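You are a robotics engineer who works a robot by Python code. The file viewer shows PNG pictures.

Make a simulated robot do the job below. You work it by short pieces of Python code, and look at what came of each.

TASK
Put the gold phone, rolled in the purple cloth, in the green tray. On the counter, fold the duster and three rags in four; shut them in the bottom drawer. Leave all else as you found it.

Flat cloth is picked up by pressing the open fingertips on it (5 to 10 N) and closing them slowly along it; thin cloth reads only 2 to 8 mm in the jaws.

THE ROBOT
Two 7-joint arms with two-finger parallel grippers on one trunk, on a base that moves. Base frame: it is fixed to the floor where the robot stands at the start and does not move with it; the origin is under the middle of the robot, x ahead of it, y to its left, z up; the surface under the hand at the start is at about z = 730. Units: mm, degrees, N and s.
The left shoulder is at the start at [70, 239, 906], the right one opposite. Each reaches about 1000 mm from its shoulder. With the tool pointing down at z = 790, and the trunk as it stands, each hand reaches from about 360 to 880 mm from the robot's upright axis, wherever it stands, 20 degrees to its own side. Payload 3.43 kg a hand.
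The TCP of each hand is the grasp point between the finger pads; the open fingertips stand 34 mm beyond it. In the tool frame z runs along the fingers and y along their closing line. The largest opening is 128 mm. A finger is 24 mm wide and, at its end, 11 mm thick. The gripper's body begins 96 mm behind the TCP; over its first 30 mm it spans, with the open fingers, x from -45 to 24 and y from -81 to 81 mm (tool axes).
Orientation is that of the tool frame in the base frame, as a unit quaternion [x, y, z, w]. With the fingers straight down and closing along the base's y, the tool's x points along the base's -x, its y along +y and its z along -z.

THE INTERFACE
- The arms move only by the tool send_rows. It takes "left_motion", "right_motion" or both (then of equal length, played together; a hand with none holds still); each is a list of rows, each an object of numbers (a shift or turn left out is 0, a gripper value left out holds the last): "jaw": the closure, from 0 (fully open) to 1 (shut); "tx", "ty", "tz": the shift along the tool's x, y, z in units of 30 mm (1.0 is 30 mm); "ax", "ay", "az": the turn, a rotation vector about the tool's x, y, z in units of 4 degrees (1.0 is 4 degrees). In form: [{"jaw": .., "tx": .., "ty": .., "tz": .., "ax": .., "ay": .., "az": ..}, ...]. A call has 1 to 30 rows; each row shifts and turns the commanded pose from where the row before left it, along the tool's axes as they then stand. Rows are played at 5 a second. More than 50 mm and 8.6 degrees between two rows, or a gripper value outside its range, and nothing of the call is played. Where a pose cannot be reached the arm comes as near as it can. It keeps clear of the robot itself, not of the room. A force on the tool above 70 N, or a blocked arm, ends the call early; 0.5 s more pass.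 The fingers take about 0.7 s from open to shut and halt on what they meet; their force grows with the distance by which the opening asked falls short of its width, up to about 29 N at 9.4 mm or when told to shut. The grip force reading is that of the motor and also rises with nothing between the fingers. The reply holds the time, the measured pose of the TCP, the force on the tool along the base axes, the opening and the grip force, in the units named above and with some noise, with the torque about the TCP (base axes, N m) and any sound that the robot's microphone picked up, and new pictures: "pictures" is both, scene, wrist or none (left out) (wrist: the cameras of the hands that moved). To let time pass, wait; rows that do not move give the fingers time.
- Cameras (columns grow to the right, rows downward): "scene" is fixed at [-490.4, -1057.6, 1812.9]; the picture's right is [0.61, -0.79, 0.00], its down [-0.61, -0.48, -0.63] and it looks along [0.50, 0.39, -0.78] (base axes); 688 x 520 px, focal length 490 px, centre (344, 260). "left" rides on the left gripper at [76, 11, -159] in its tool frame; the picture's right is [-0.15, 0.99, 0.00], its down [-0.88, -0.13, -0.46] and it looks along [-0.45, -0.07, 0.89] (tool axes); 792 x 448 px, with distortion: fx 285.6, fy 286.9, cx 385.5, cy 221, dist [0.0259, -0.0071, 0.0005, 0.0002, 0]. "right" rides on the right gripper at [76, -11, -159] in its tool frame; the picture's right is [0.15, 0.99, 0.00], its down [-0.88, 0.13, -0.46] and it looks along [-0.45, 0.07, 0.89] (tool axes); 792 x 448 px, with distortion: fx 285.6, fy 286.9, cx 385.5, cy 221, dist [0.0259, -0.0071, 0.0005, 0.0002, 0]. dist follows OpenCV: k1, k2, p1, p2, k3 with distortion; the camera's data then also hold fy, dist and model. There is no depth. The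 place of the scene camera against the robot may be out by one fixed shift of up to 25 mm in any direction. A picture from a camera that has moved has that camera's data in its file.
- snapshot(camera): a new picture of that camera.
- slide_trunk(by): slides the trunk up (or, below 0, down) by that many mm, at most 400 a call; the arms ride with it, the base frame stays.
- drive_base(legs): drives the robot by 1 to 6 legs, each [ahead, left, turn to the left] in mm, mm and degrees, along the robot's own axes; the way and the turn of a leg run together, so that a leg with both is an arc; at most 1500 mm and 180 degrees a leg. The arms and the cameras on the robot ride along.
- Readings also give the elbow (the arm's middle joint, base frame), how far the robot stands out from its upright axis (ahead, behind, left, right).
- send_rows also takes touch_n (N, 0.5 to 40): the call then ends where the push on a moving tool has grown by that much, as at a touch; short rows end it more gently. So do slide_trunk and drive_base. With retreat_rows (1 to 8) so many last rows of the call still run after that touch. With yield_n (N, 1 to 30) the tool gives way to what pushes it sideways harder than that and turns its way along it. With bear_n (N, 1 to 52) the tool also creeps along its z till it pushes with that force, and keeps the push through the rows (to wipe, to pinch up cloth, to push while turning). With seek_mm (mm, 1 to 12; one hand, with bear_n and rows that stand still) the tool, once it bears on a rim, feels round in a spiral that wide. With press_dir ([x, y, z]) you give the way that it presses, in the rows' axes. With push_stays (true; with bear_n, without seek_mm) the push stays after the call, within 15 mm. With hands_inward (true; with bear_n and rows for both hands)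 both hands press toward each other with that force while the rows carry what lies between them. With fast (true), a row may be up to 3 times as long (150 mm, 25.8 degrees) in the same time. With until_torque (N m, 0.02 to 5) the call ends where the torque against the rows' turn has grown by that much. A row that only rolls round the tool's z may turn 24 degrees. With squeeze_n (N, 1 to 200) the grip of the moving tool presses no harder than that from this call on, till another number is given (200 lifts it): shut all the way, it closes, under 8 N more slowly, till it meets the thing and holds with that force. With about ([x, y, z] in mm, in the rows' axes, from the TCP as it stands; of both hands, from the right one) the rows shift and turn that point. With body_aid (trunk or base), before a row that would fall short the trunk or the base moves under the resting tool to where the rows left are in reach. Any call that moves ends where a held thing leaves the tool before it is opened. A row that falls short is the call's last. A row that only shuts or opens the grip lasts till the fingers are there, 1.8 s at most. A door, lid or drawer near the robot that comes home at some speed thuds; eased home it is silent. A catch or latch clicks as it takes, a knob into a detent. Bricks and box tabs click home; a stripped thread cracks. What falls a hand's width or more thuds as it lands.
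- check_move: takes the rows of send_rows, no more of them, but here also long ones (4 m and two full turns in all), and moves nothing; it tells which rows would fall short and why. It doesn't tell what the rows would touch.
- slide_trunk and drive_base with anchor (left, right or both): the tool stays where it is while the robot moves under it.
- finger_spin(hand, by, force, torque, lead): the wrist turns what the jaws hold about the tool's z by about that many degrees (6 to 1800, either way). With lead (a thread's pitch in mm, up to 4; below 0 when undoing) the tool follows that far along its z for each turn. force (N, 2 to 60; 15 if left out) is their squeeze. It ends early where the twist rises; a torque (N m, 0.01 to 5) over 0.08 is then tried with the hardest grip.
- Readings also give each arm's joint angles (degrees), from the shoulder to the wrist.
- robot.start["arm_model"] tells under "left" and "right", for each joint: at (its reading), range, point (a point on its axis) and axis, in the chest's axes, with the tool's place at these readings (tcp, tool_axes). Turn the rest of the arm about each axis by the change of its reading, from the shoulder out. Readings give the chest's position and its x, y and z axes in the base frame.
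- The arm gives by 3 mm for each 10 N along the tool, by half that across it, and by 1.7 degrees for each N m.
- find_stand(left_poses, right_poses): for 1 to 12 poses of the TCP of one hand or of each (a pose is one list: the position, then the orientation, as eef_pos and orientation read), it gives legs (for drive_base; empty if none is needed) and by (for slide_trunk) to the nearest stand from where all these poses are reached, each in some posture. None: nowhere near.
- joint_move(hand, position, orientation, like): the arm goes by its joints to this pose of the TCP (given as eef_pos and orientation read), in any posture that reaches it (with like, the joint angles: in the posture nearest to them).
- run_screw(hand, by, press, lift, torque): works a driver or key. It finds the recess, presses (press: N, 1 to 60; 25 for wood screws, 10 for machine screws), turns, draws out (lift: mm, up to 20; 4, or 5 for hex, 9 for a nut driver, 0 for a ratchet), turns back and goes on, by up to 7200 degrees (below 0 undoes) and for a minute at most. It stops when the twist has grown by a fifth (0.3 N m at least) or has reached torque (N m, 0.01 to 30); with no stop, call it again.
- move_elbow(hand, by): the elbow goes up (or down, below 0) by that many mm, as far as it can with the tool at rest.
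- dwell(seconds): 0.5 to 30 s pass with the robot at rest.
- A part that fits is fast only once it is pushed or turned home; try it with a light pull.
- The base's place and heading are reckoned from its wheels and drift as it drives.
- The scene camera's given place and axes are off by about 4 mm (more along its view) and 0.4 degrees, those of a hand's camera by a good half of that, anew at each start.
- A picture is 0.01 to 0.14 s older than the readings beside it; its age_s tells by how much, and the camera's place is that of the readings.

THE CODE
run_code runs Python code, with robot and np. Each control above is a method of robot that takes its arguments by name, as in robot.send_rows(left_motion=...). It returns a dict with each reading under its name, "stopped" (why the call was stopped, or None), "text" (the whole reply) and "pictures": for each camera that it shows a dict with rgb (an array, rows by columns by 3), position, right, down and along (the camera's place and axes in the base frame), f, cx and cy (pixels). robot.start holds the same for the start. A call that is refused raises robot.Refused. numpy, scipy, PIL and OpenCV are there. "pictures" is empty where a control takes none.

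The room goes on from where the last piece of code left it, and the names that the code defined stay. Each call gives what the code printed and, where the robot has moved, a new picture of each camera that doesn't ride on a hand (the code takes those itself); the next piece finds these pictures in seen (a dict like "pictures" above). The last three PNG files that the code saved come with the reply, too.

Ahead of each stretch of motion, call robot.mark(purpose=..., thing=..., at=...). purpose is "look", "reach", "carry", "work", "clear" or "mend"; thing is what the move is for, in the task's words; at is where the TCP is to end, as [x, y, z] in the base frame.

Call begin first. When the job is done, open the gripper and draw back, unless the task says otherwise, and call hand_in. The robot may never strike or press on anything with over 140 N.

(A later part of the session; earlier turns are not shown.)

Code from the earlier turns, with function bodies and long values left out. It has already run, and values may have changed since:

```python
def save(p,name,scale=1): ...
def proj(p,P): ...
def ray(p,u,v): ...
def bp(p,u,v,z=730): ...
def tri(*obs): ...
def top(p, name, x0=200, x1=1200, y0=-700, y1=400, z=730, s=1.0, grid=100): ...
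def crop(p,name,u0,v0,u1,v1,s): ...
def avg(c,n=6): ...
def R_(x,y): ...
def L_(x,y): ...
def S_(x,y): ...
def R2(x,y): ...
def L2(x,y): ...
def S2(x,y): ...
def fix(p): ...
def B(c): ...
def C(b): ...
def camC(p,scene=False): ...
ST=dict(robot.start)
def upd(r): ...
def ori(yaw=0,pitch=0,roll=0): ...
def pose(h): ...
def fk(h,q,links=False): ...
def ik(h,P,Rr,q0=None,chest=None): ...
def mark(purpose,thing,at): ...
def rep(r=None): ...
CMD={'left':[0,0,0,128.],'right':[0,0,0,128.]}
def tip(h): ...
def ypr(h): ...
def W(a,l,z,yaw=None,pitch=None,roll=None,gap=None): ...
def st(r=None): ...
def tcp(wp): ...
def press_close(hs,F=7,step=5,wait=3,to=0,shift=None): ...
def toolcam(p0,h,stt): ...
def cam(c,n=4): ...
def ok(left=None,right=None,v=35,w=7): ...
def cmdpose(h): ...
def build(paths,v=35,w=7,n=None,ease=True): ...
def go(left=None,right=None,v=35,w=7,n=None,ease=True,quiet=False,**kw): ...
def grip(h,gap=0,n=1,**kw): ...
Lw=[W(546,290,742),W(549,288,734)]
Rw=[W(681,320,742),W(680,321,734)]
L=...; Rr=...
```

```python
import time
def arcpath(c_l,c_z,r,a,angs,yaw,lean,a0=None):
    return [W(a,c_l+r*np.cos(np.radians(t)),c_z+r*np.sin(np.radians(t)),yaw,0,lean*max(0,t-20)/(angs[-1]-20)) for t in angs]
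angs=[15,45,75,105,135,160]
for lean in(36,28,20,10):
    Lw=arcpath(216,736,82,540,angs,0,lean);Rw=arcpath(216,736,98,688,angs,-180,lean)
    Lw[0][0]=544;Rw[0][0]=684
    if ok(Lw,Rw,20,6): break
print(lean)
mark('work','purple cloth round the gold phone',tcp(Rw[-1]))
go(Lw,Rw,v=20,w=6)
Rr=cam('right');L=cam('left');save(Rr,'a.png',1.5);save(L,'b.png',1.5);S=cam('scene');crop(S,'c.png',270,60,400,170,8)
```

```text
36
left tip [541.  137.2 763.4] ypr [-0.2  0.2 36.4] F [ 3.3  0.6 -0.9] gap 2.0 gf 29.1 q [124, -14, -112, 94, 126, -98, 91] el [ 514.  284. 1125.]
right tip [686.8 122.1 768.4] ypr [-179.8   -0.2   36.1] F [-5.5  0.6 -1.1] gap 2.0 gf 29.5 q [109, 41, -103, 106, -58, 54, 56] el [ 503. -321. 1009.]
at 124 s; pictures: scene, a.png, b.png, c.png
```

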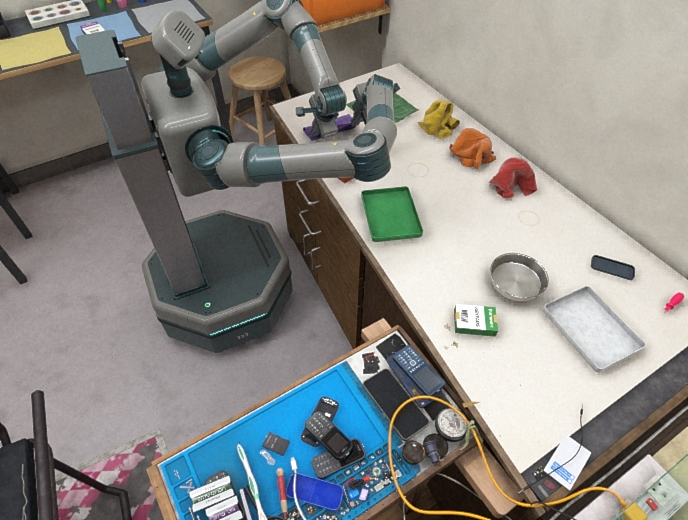

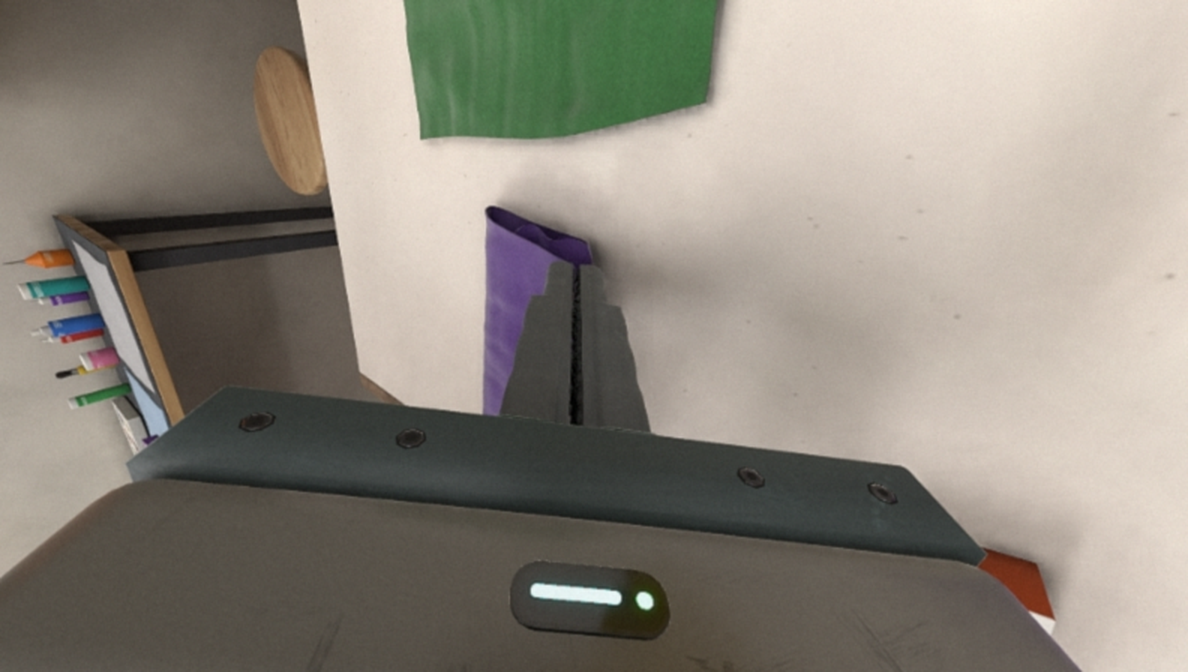

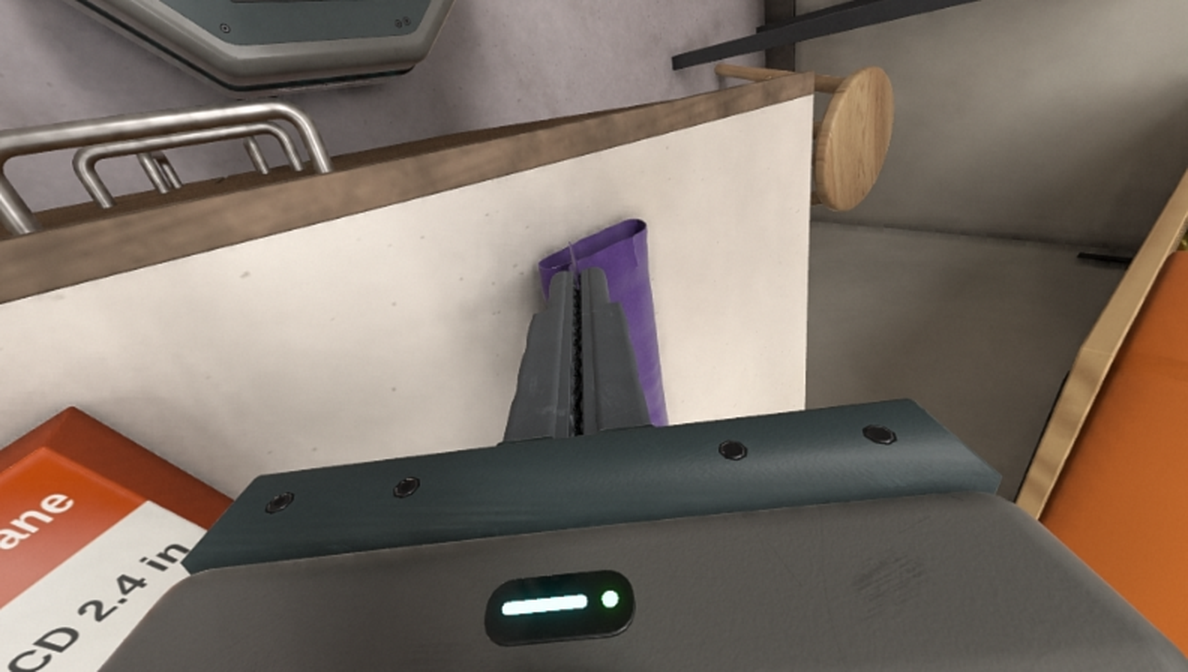

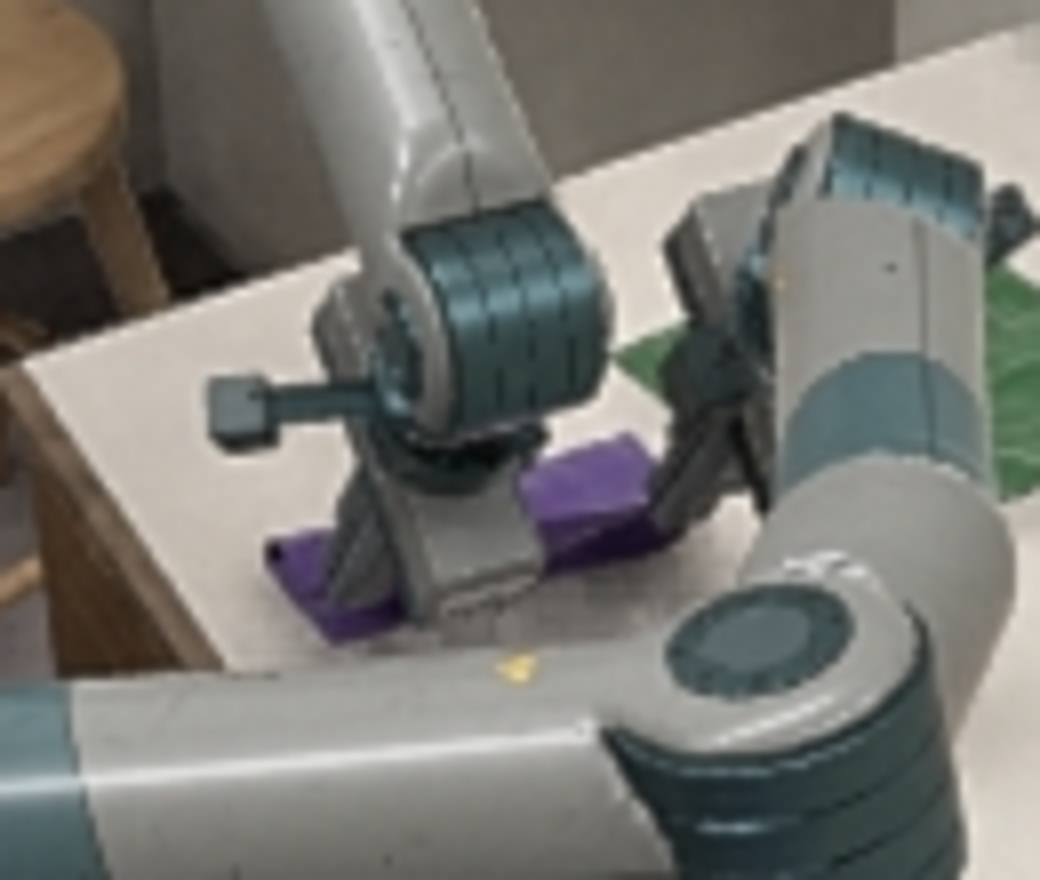

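```python
print(bp(L,645/1.5,224/1.5,740),bp(L,540/1.5,266/1.5,738),bp(Rr,488/1.5,210/1.5,740))
mark('work','purple cloth round the gold phone',(541,110,775))
go([W(541,120,753),W(541,110,747)],[W(684,112,755),W(683,104,747)],v=10,quiet=True)
grip(['left','right'],18)
mark('clear','purple cloth',(520,100,860))
Lw=[W(541,85,753),W(538,62,775,0,0,22),W(525,90,835,0,0,0,gap=50)];Rw=[W(683,79,753),W(686,56,775,-180,0,22),W(700,80,835,-180,0,0,gap=100)]
go(Lw,Rw,v=22,w=6)
Rr=cam('right');top(Rr,'a.png',480,760,0,320,z=738,s=3.5,grid=50);L=cam('left');top(L,'b.png',480,760,0,320,z=738,s=3.5,grid=50);S=cam('scene');crop(S,'c.png',270,60,400,170,8)
```

```text
[529.  206.6 740. ] [531.5 133.3 738. ] [698.7 210.6 740. ]
left gap 17.9 gf 0.0 None
right gap 17.9 gf 0.1 None
left tip [525.2  90.1 835.2] ypr [ 0.1  0.1 -0.2] F [ 0.7 -0.5 -0.1] gap 50.3 gf 0.1 q [127, 6, -98, 106, 125, -78, 94] el [ 514.  426. 1160.]
right tip [700.   79.4 835.2] ypr [-179.9    0.     0.5] F [-0.2 -0.5 -0.1] gap 100.2 gf 0.2 q [124, 24, -110, 92, -59, 84, 62] el [ 515. -207. 1123.]
at 130 s; pictures: scene, a.png, b.png, c.png
```

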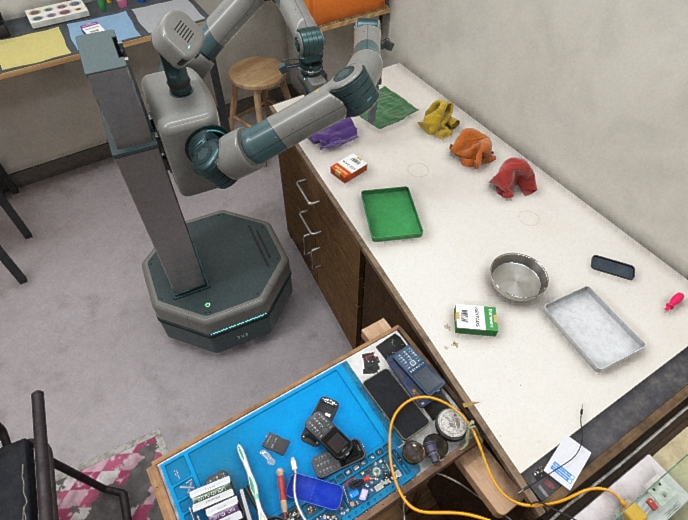

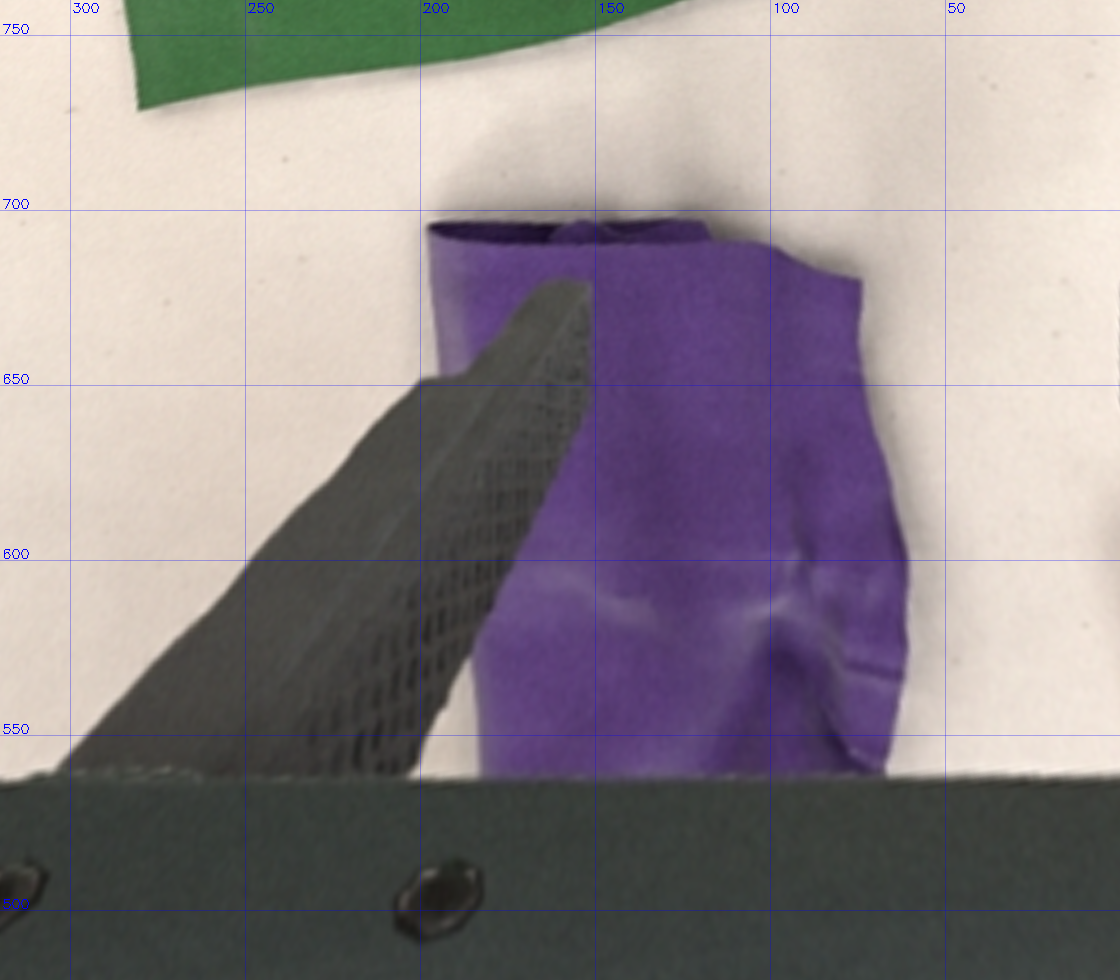

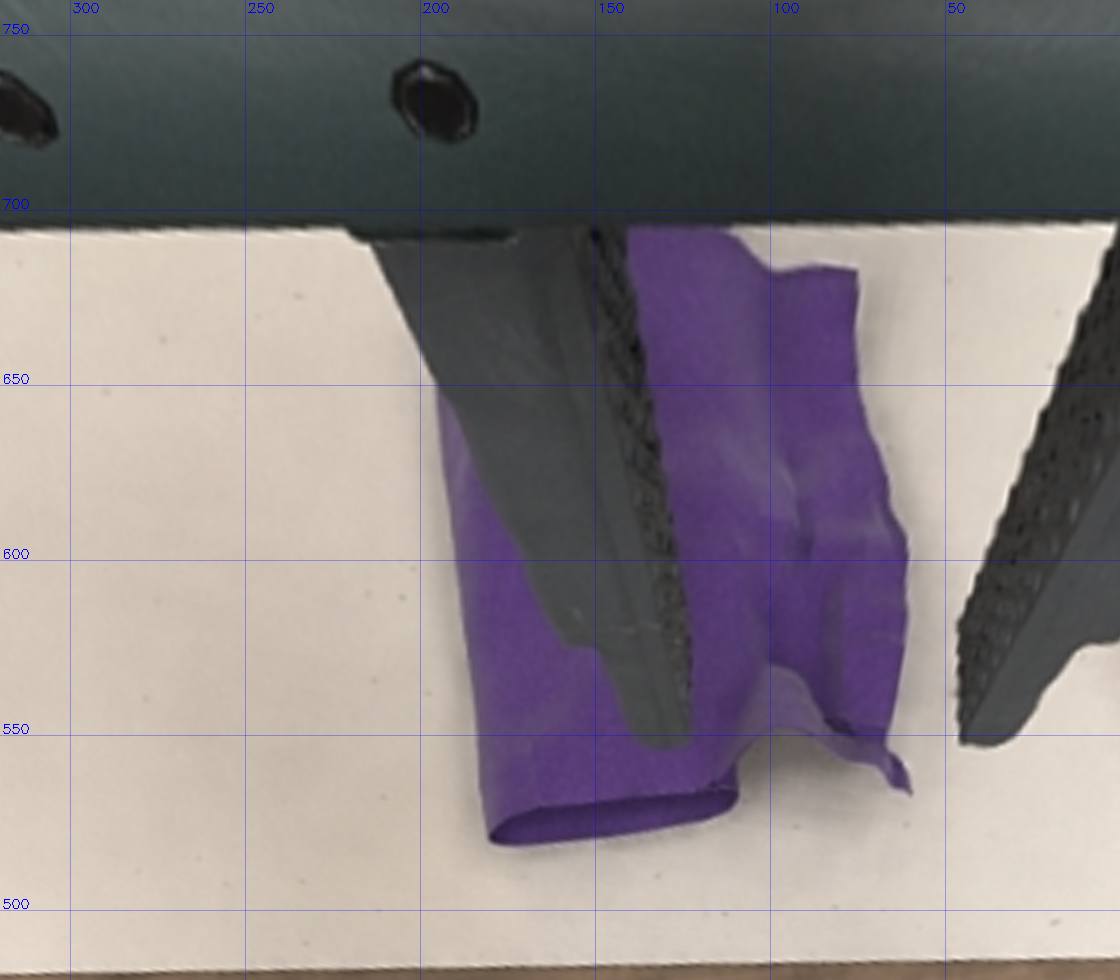

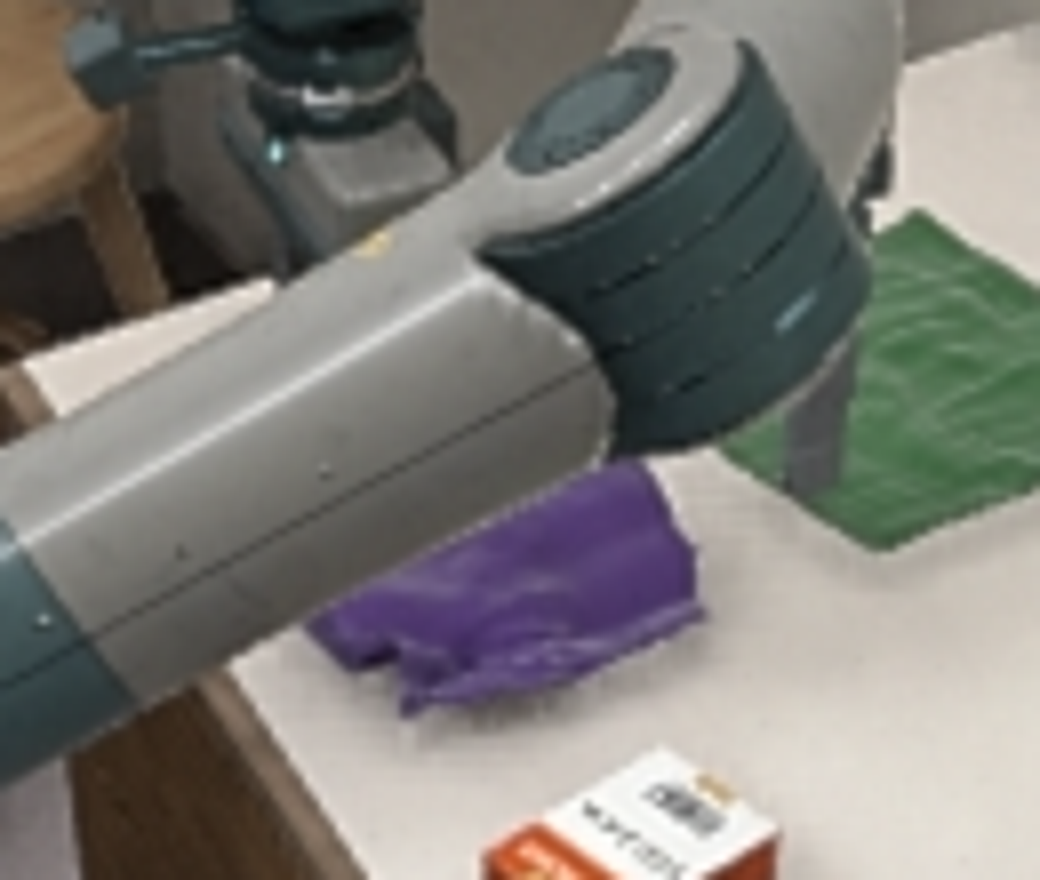

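```python
Lw=[W(540,250,850,-10),W(620,370,850,-45),W(690,375,840,-70),W(700,370,835,-78)]
Rw=[W(690,95,830,-179),W(630,145,800,-176),W(611,153,765,-175.5,gap=96),W(610,153,732.5)]
if ok(Lw,Rw,30):
    mark('reach','gold phone in the purple cloth',tcp(Rw[-1]))
    go(Lw,Rw,v=28)
    grip('right',72,n=4);grip('right',0)
    Rr=cam('right');L=cam('left');save(Rr,'a.png',1.5);save(L,'b.png',1.5)
```

```text
left tip [699.1 370.1 835.2] ypr [-77.6  -0.4  -0.2] F [ 0.1 -0.4 -0.2] gap 50.3 gf 0.0 q [112, 36, -92, 95, 109, -99, -18] el [ 504.  641. 1043.]
right tip [610.4 152.7 730.9] ypr [-175.9    0.1    0. ] F [-0.4 -0.2  0.5] gap 97.2 gf 0.1 q [120, 17, -112, 110, -66, 70, 79] el [ 539. -163. 1107.]
right gap 72.3 gf 0.4 None
right gap 68.2 gf 29.3 None
at 147 s; pictures: scene, a.png, b.png
```

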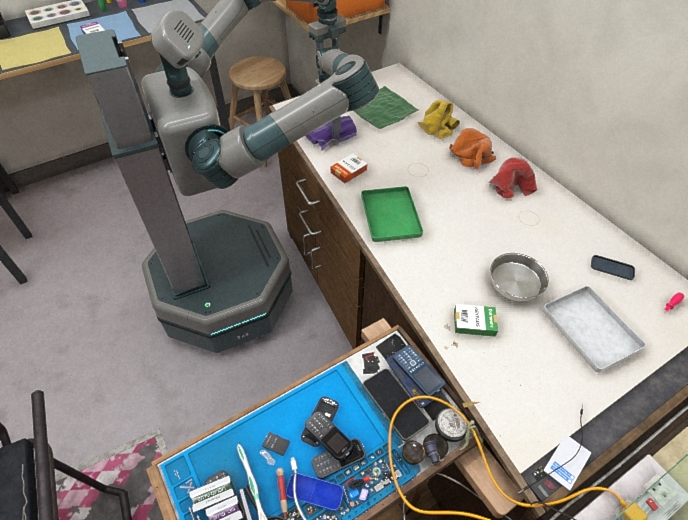

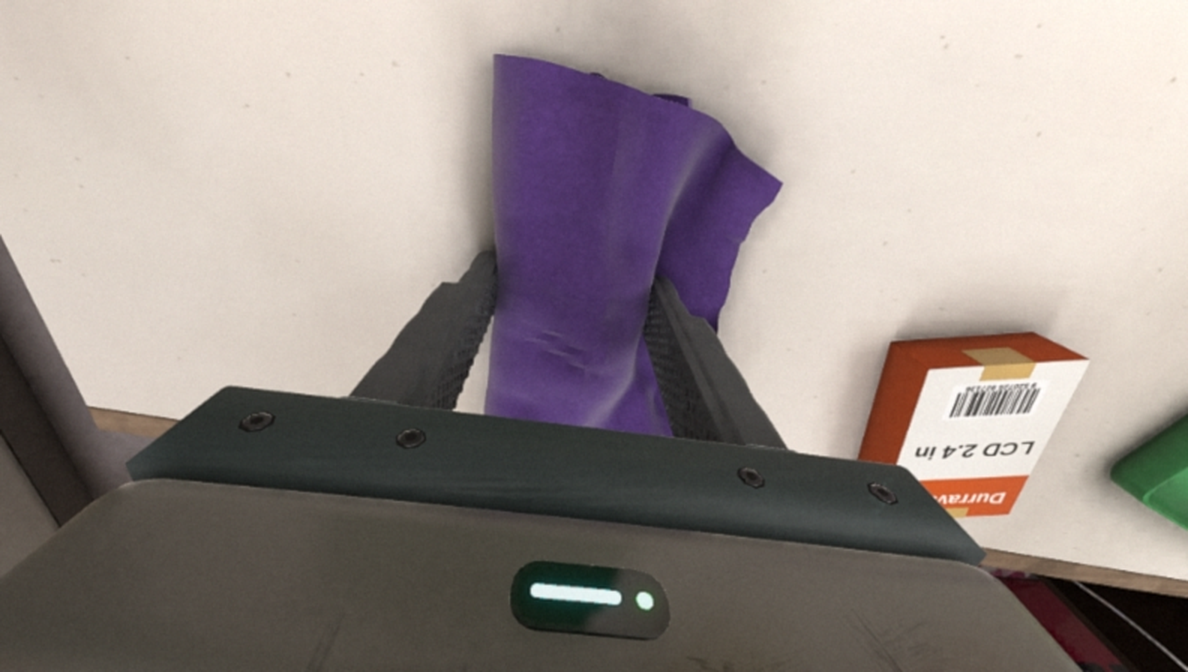

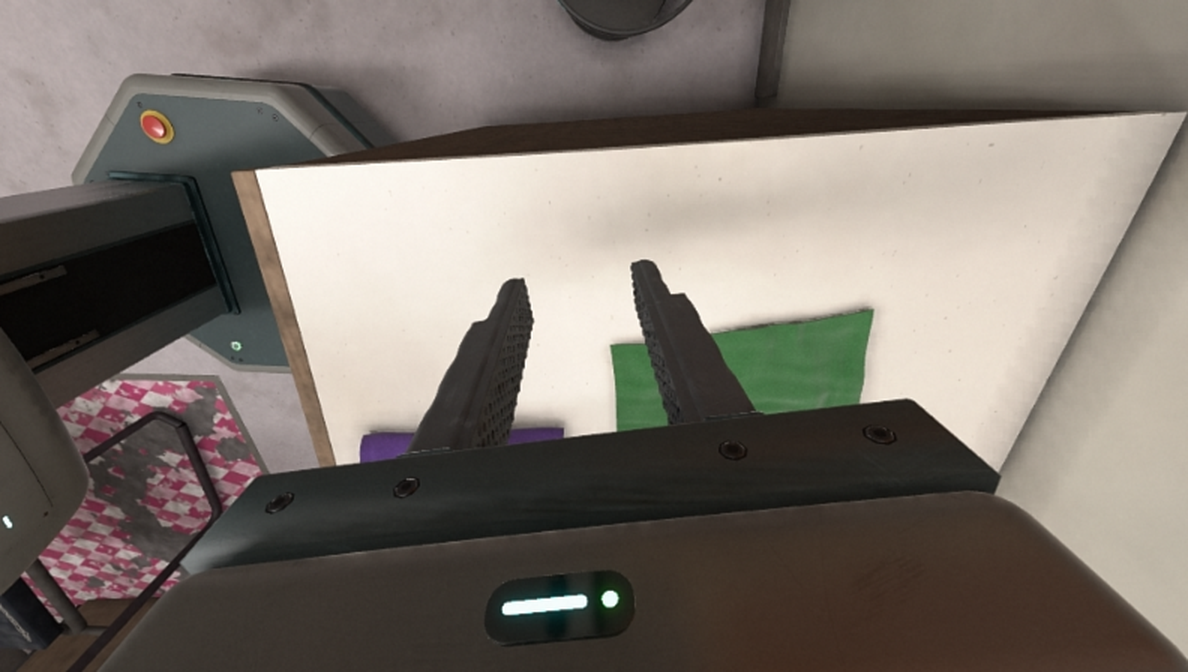

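```python
Rw=[W(612,140,790,-172),W(612,-60,825,-140),W(598,-289,800,-106)]
if ok(None,Rw,32):
    mark('carry','gold phone in the purple cloth',(609,-292,772))
    go(None,Rw,v=30)
    Rr=cam('right');save(Rr,'a.png',1.5);top(Rr,'b.png',480,740,-440,-140,z=757,s=3.5,grid=50);S=cam('scene');crop(S,'c.png',330,140,460,260,8)
```

```text
left tip [699.1 368.6 835.4] ypr [-77.6  -0.4  -0.2] F [ 0.1 -0.5 -0.3] gap 50.3 gf 0.1 q [112, 36, -92, 95, 109, -99, -18] el [ 505.  641. 1043.]
right tip [ 598.6 -289.1  798.8] ypr [-106.1   -0.1   -0.1] F [ 0.  -0.1 -1.1] gap 68.2 gf 29.4 q [123, 72, -105, 109, -75, 103, -36] el [ 317. -463.  989.]
at 153 s; pictures: scene, a.png, b.png, c.png
```

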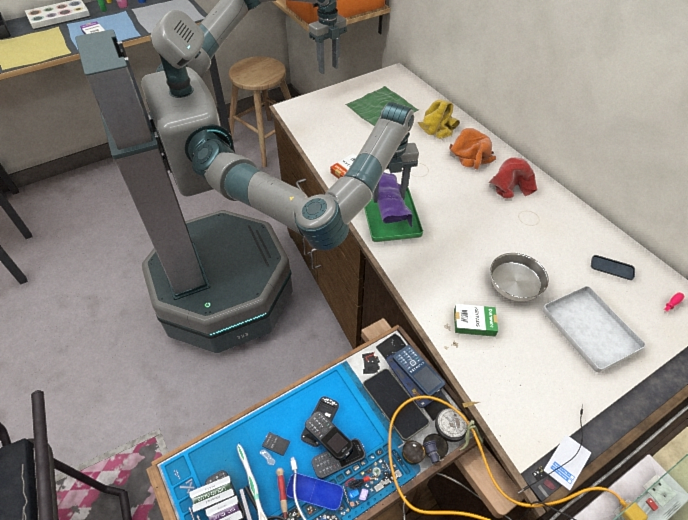

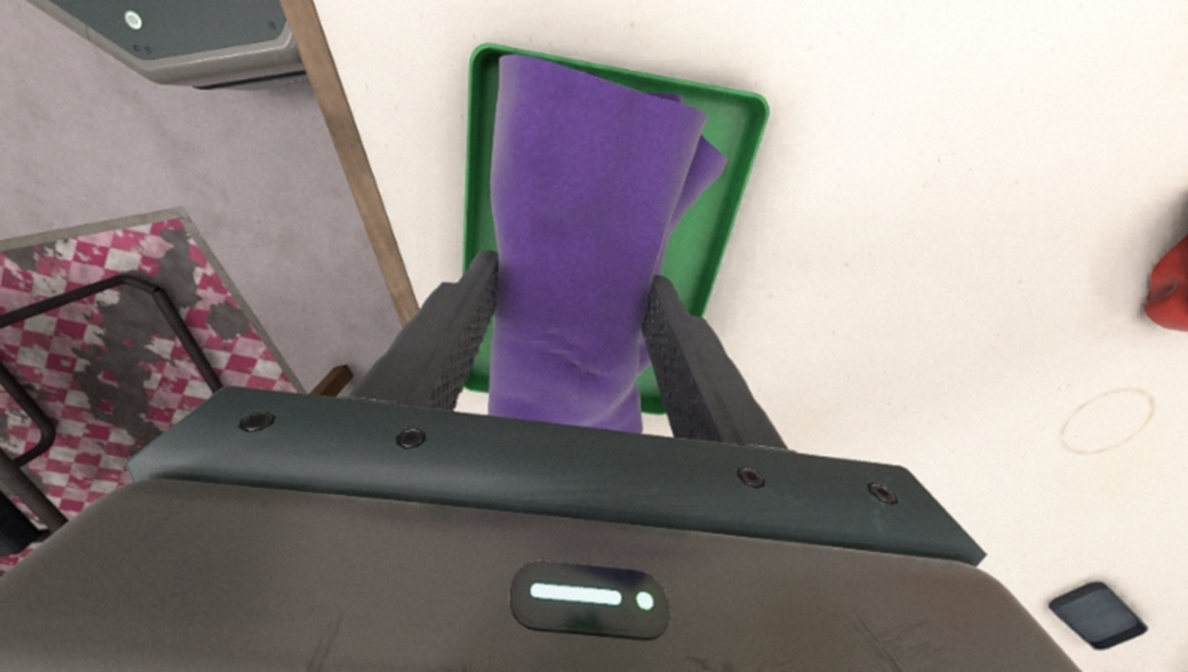

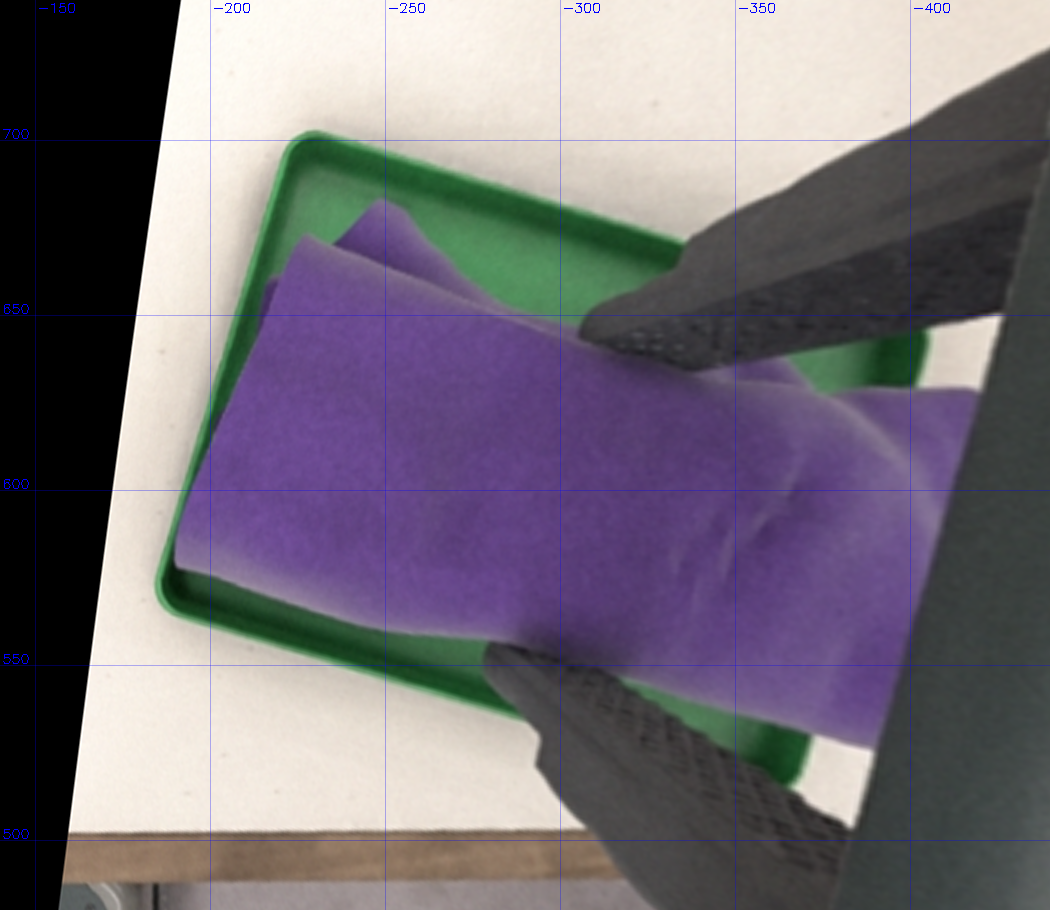

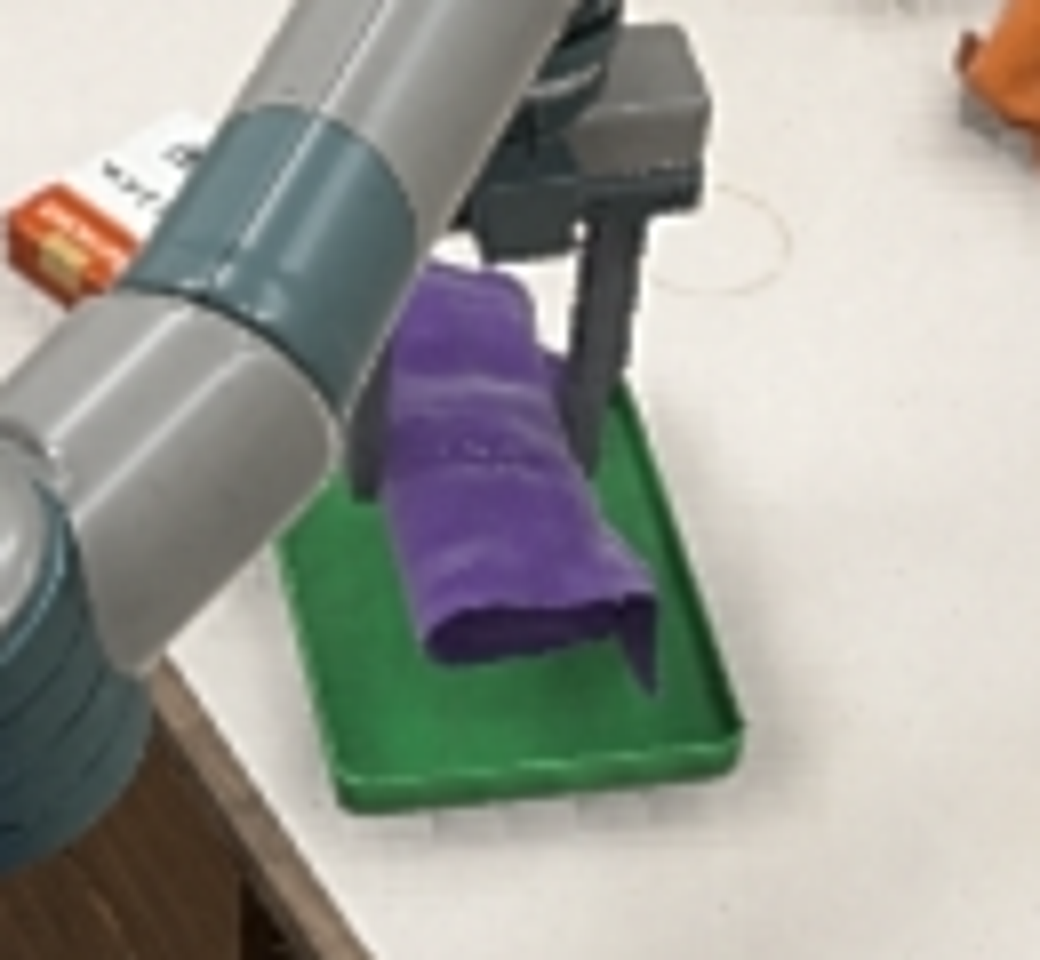

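```python
wv=np.array([.961,-.276]);uv_=np.array([.276,.961]);TC=np.array([608,-296.])+2*uv_
def tw(w,t,z): p=TC+w*wv;return W(p[0],p[1],z,-106,-t*.961,t*.276)
Rw=[tw(-28,20,787),tw(-28,24,774),tw(-12,18,757),tw(3,8,744),tw(8,0,739)]
if ok(None,Rw,12,5):
    go(None,Rw,v=12,w=5,quiet=True)
    go(None,[tw(8,0,731)],v=4,touch_n=4)
    Rr=cam('right');save(Rr,'a.png',1.5);S=cam('scene');crop(S,'c.png',330,140,460,260,8)
```

```text
right off target by [-0.5  0.   4.3]
["stopped in row 3 (right hand): the force on the tool changed by as much as was asked; the commanded pose now lies on the row's line, as far along as the tool got"]
STOPPED stopped in row 3 (right hand): the force on the tool changed by as much as was asked; the commanded pose now lies on the row's line, as far along as the tool got
left tip [699.1 368.6 835.3] ypr [-77.6  -0.4  -0.2] F [ 0.2 -0.7  0.4] gap 50.3 gf 0.0 q [112, 36, -92, 95, 109, -99, -18] el [ 504.  641. 1043.]
right tip [ 615.8 -296.3  735.3] ypr [-106.    -0.1    0.2] F [ 0.1 -0.  -0.5] gap 68.2 gf 29.1 q [119, 72, -110, 108, -79, 95, -39] el [ 321. -465.  973.]
at 157 s; pictures: scene, a.png, c.png
```

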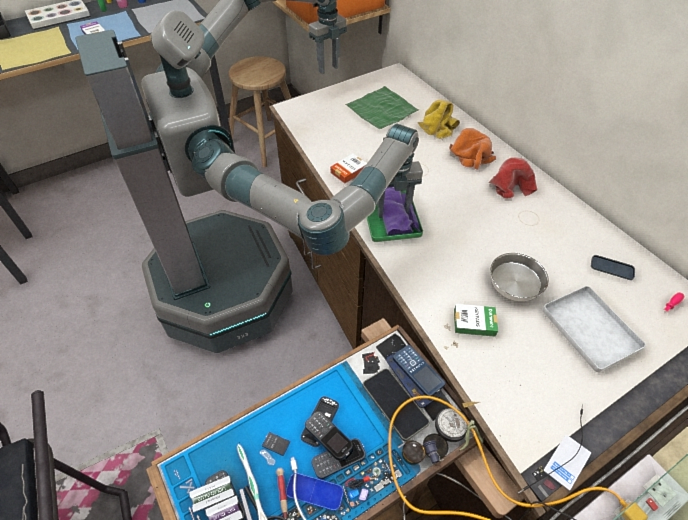

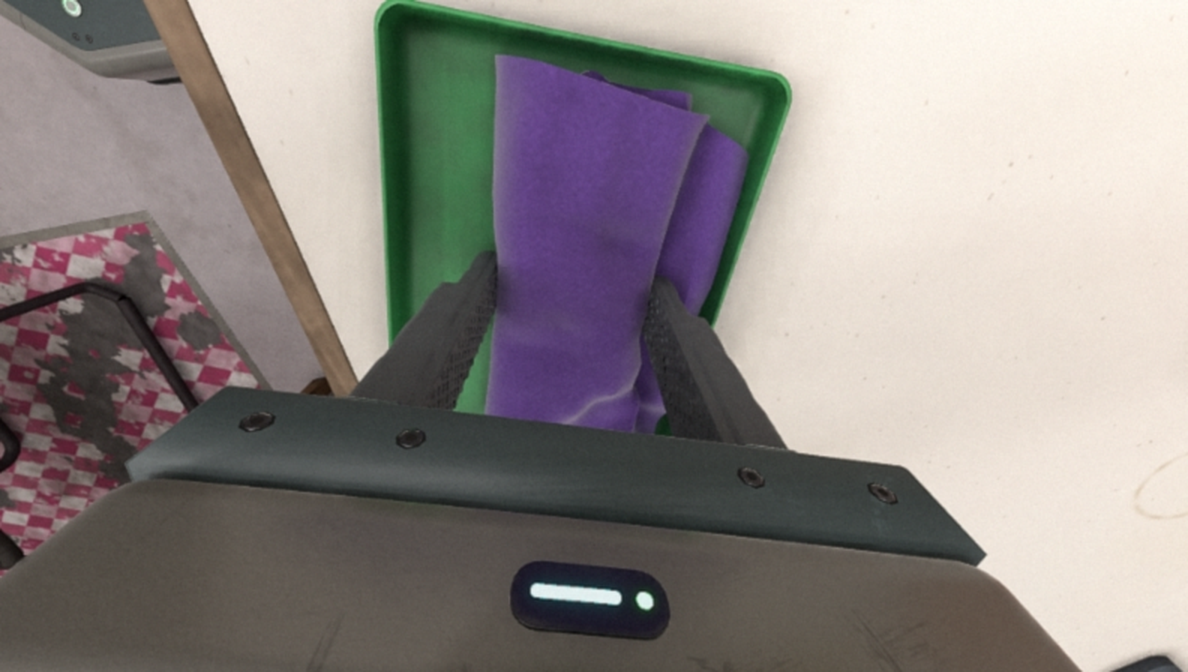

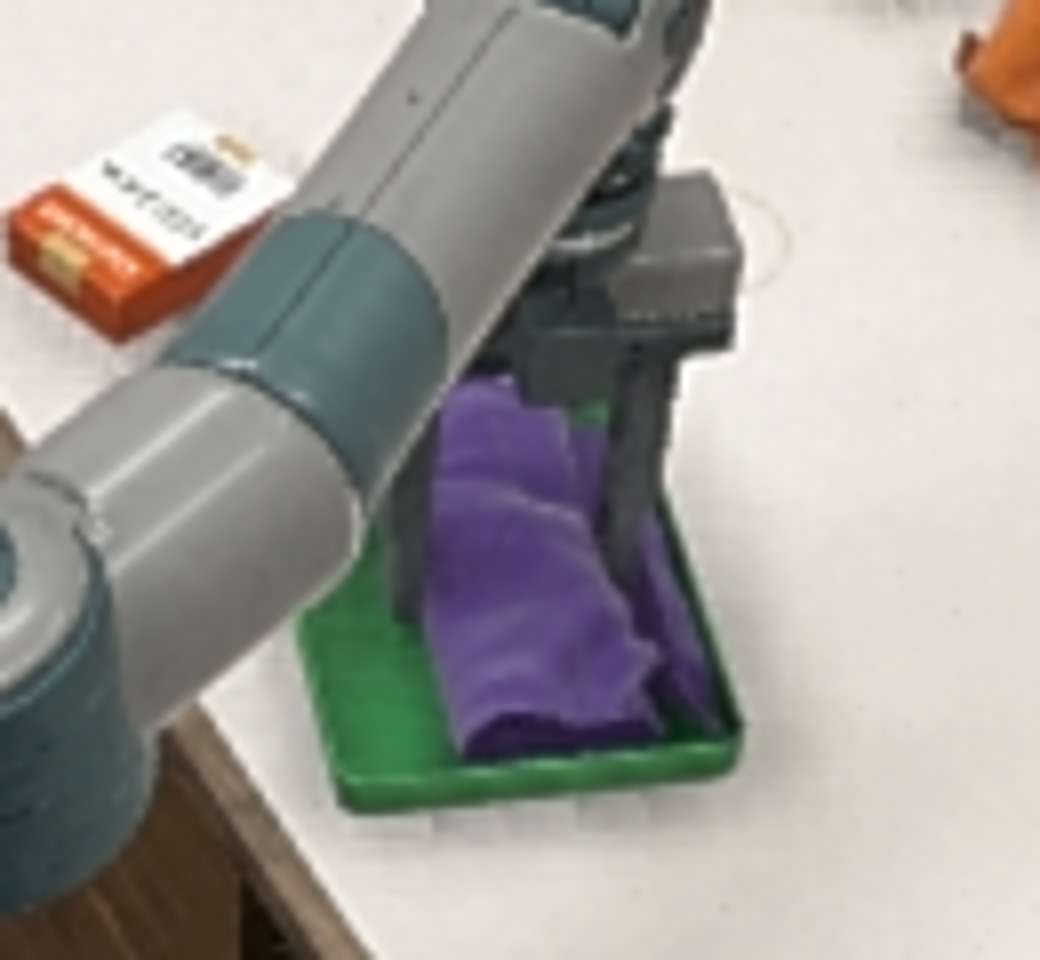

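```python
def te(ew,ez,t): return tw(ew-34*np.cos(np.radians(t)),t,ez+34*np.sin(np.radians(t)))
Rw=[te(36,762,8),te(5,780,30),te(-24,772,46),te(-24,758,48),te(0,747,42),te(24,742,25),te(37,739,8),te(41,738,0)]
print(ok(None,Rw,14,6))
cp=C(ST['chest position'])
for dz in(0,100,150,200):
    wp=Rw[3];R=ori(*wp[3:6]);P=np.array(wp[:3])-34*R.apply([0,0,1])
    print(dz,ik('right',P,R,chest=cp+[0,0,dz]))
```

```text
True
0 (array([ 125.2,   48.1, -144. ,   78.8,  -40. ,  112. ,  -64.2]), np.float64(13.299572582743483), array([ 429.5, -373.4, 1058.4]))
100 (array([ 106.9,   52.6, -126.9,   76.6,  -50.1,  112. ,  -61.4]), np.float64(0.0034325816888912328), array([ 443.8, -391.9, 1069.8]))
150 (array([  95.9,   54. , -115.8,   75.2,  -56.3,  112. ,  -60.2]), np.float64(0.002450286907864539), array([ 445.2, -396.7, 1071. ]))
200 (array([  89.5,   52.9, -113.5,   72.7,  -59.1,  109. ,  -62.2]), np.float64(0.0025104755431097922), array([ 451.7, -391.2, 1091.5]))
at 157 s; pictures: scene
```

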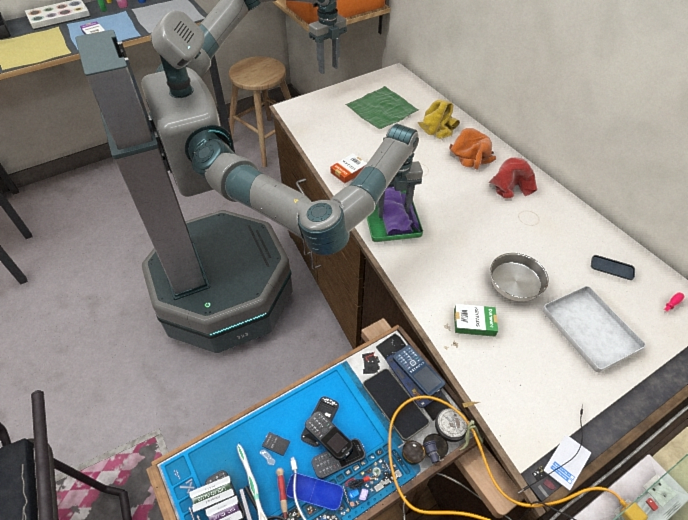

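```python
mark('mend','gold phone in the purple cloth',(616,-296,772))
go(None,[te(38,762,8),te(5,782,30),te(-22,772,47)],v=16,w=6)
Rr=cam('right');save(Rr,'a.png',1.5);S=cam('scene');crop(S,'c.png',350,160,440,250,10)
```

```text
left tip [699.  368.6 835.4] ypr [-77.7  -0.4  -0.2] F [-0.  -0.2 -0.4] gap 50.3 gf 0.1 q [112, 36, -92, 95, 109, -99, -18] el [ 504.  641. 1043.]
right tip [ 565.3 -280.6  796.6] ypr [-105.8  -45.2   12.5] F [ 1.2  2.3 -2.8] gap 68.4 gf 28.9 q [128, 48, -144, 78, -40, 115, -64] el [ 428. -372. 1067.]
at 160 s; pictures: scene, a.png, c.png
```

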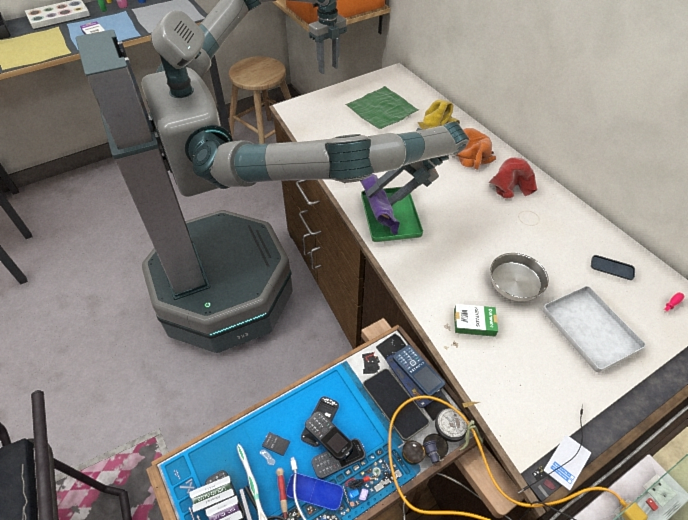

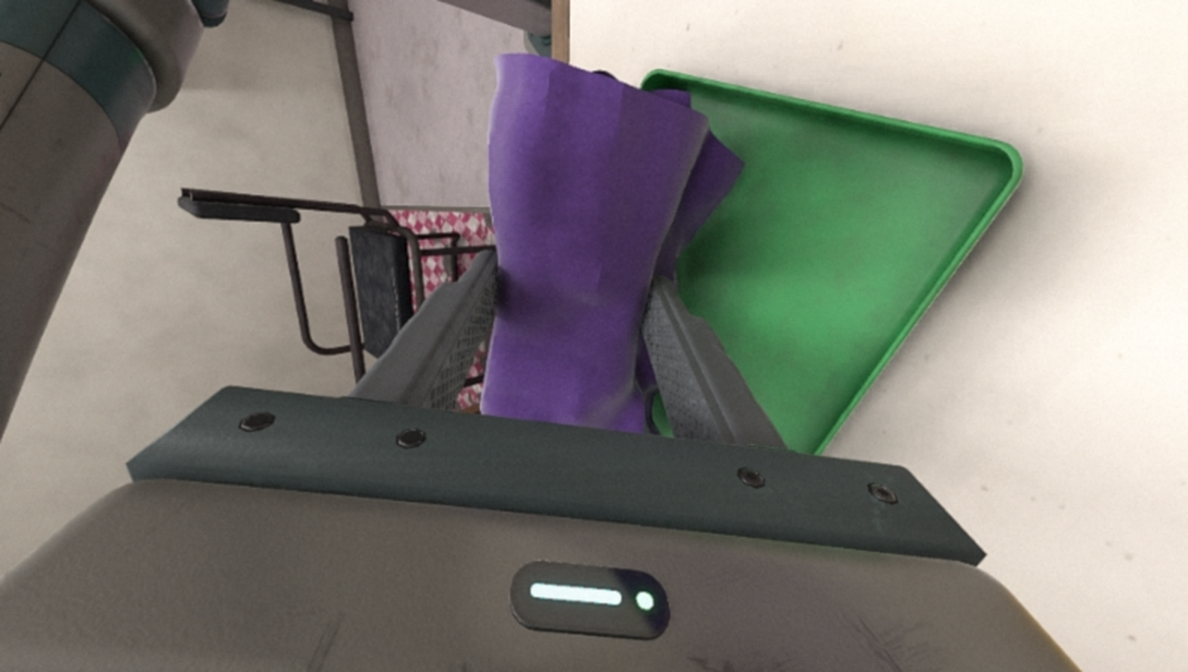

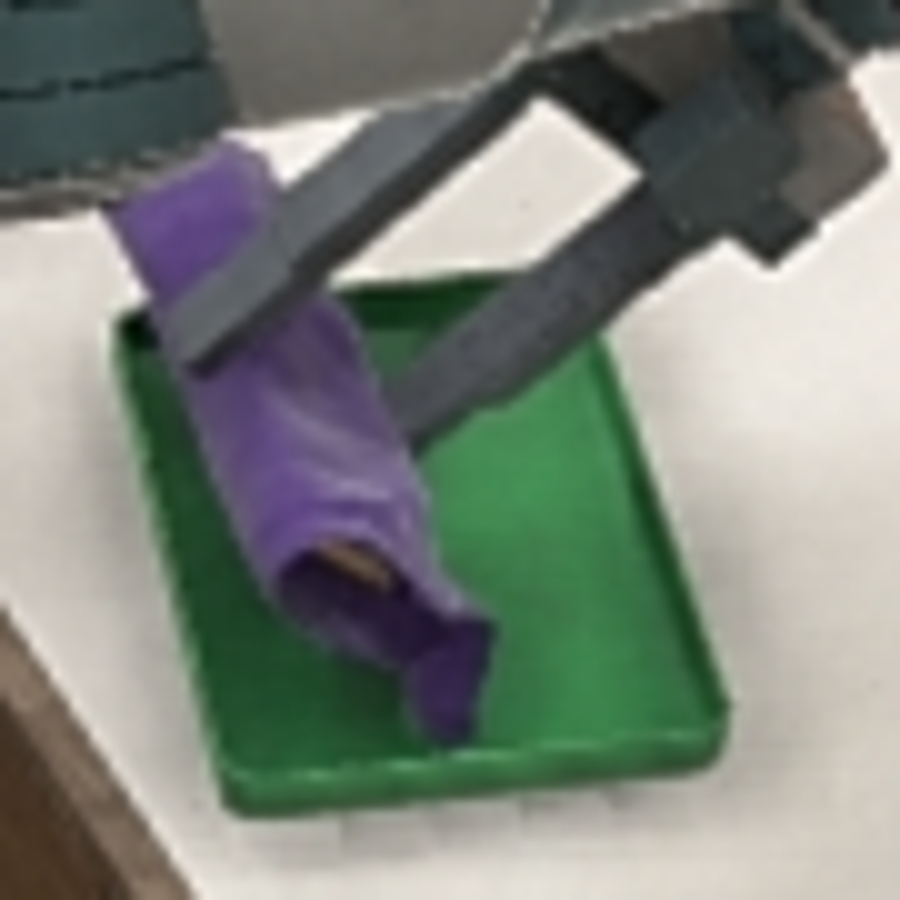

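```python
go(None,[te(-17,760,46),te(2,750,45),te(20,744,36),te(34,740,14),te(41,738.5,0)],v=9,w=5)
Rr=cam('right');save(Rr,'a.png',1.5);S=cam('scene');crop(S,'c.png',350,160,440,250,10)
```

```text
left tip [699.1 368.6 835.5] ypr [-77.6  -0.4  -0.2] F [-0.3 -0.4 -0.4] gap 50.3 gf 0.0 q [112, 36, -92, 95, 109, -99, -18] el [ 504.  641. 1043.]
right tip [ 614.8 -295.9  738.1] ypr [-106.    -0.1    0.4] F [ 0.  -0.1  0. ] gap 68.2 gf 28.8 q [128, 71, -121, 108, -77, 91, -39] el [ 317. -461.  995.]
at 163 s; pictures: scene, a.png, c.png
```

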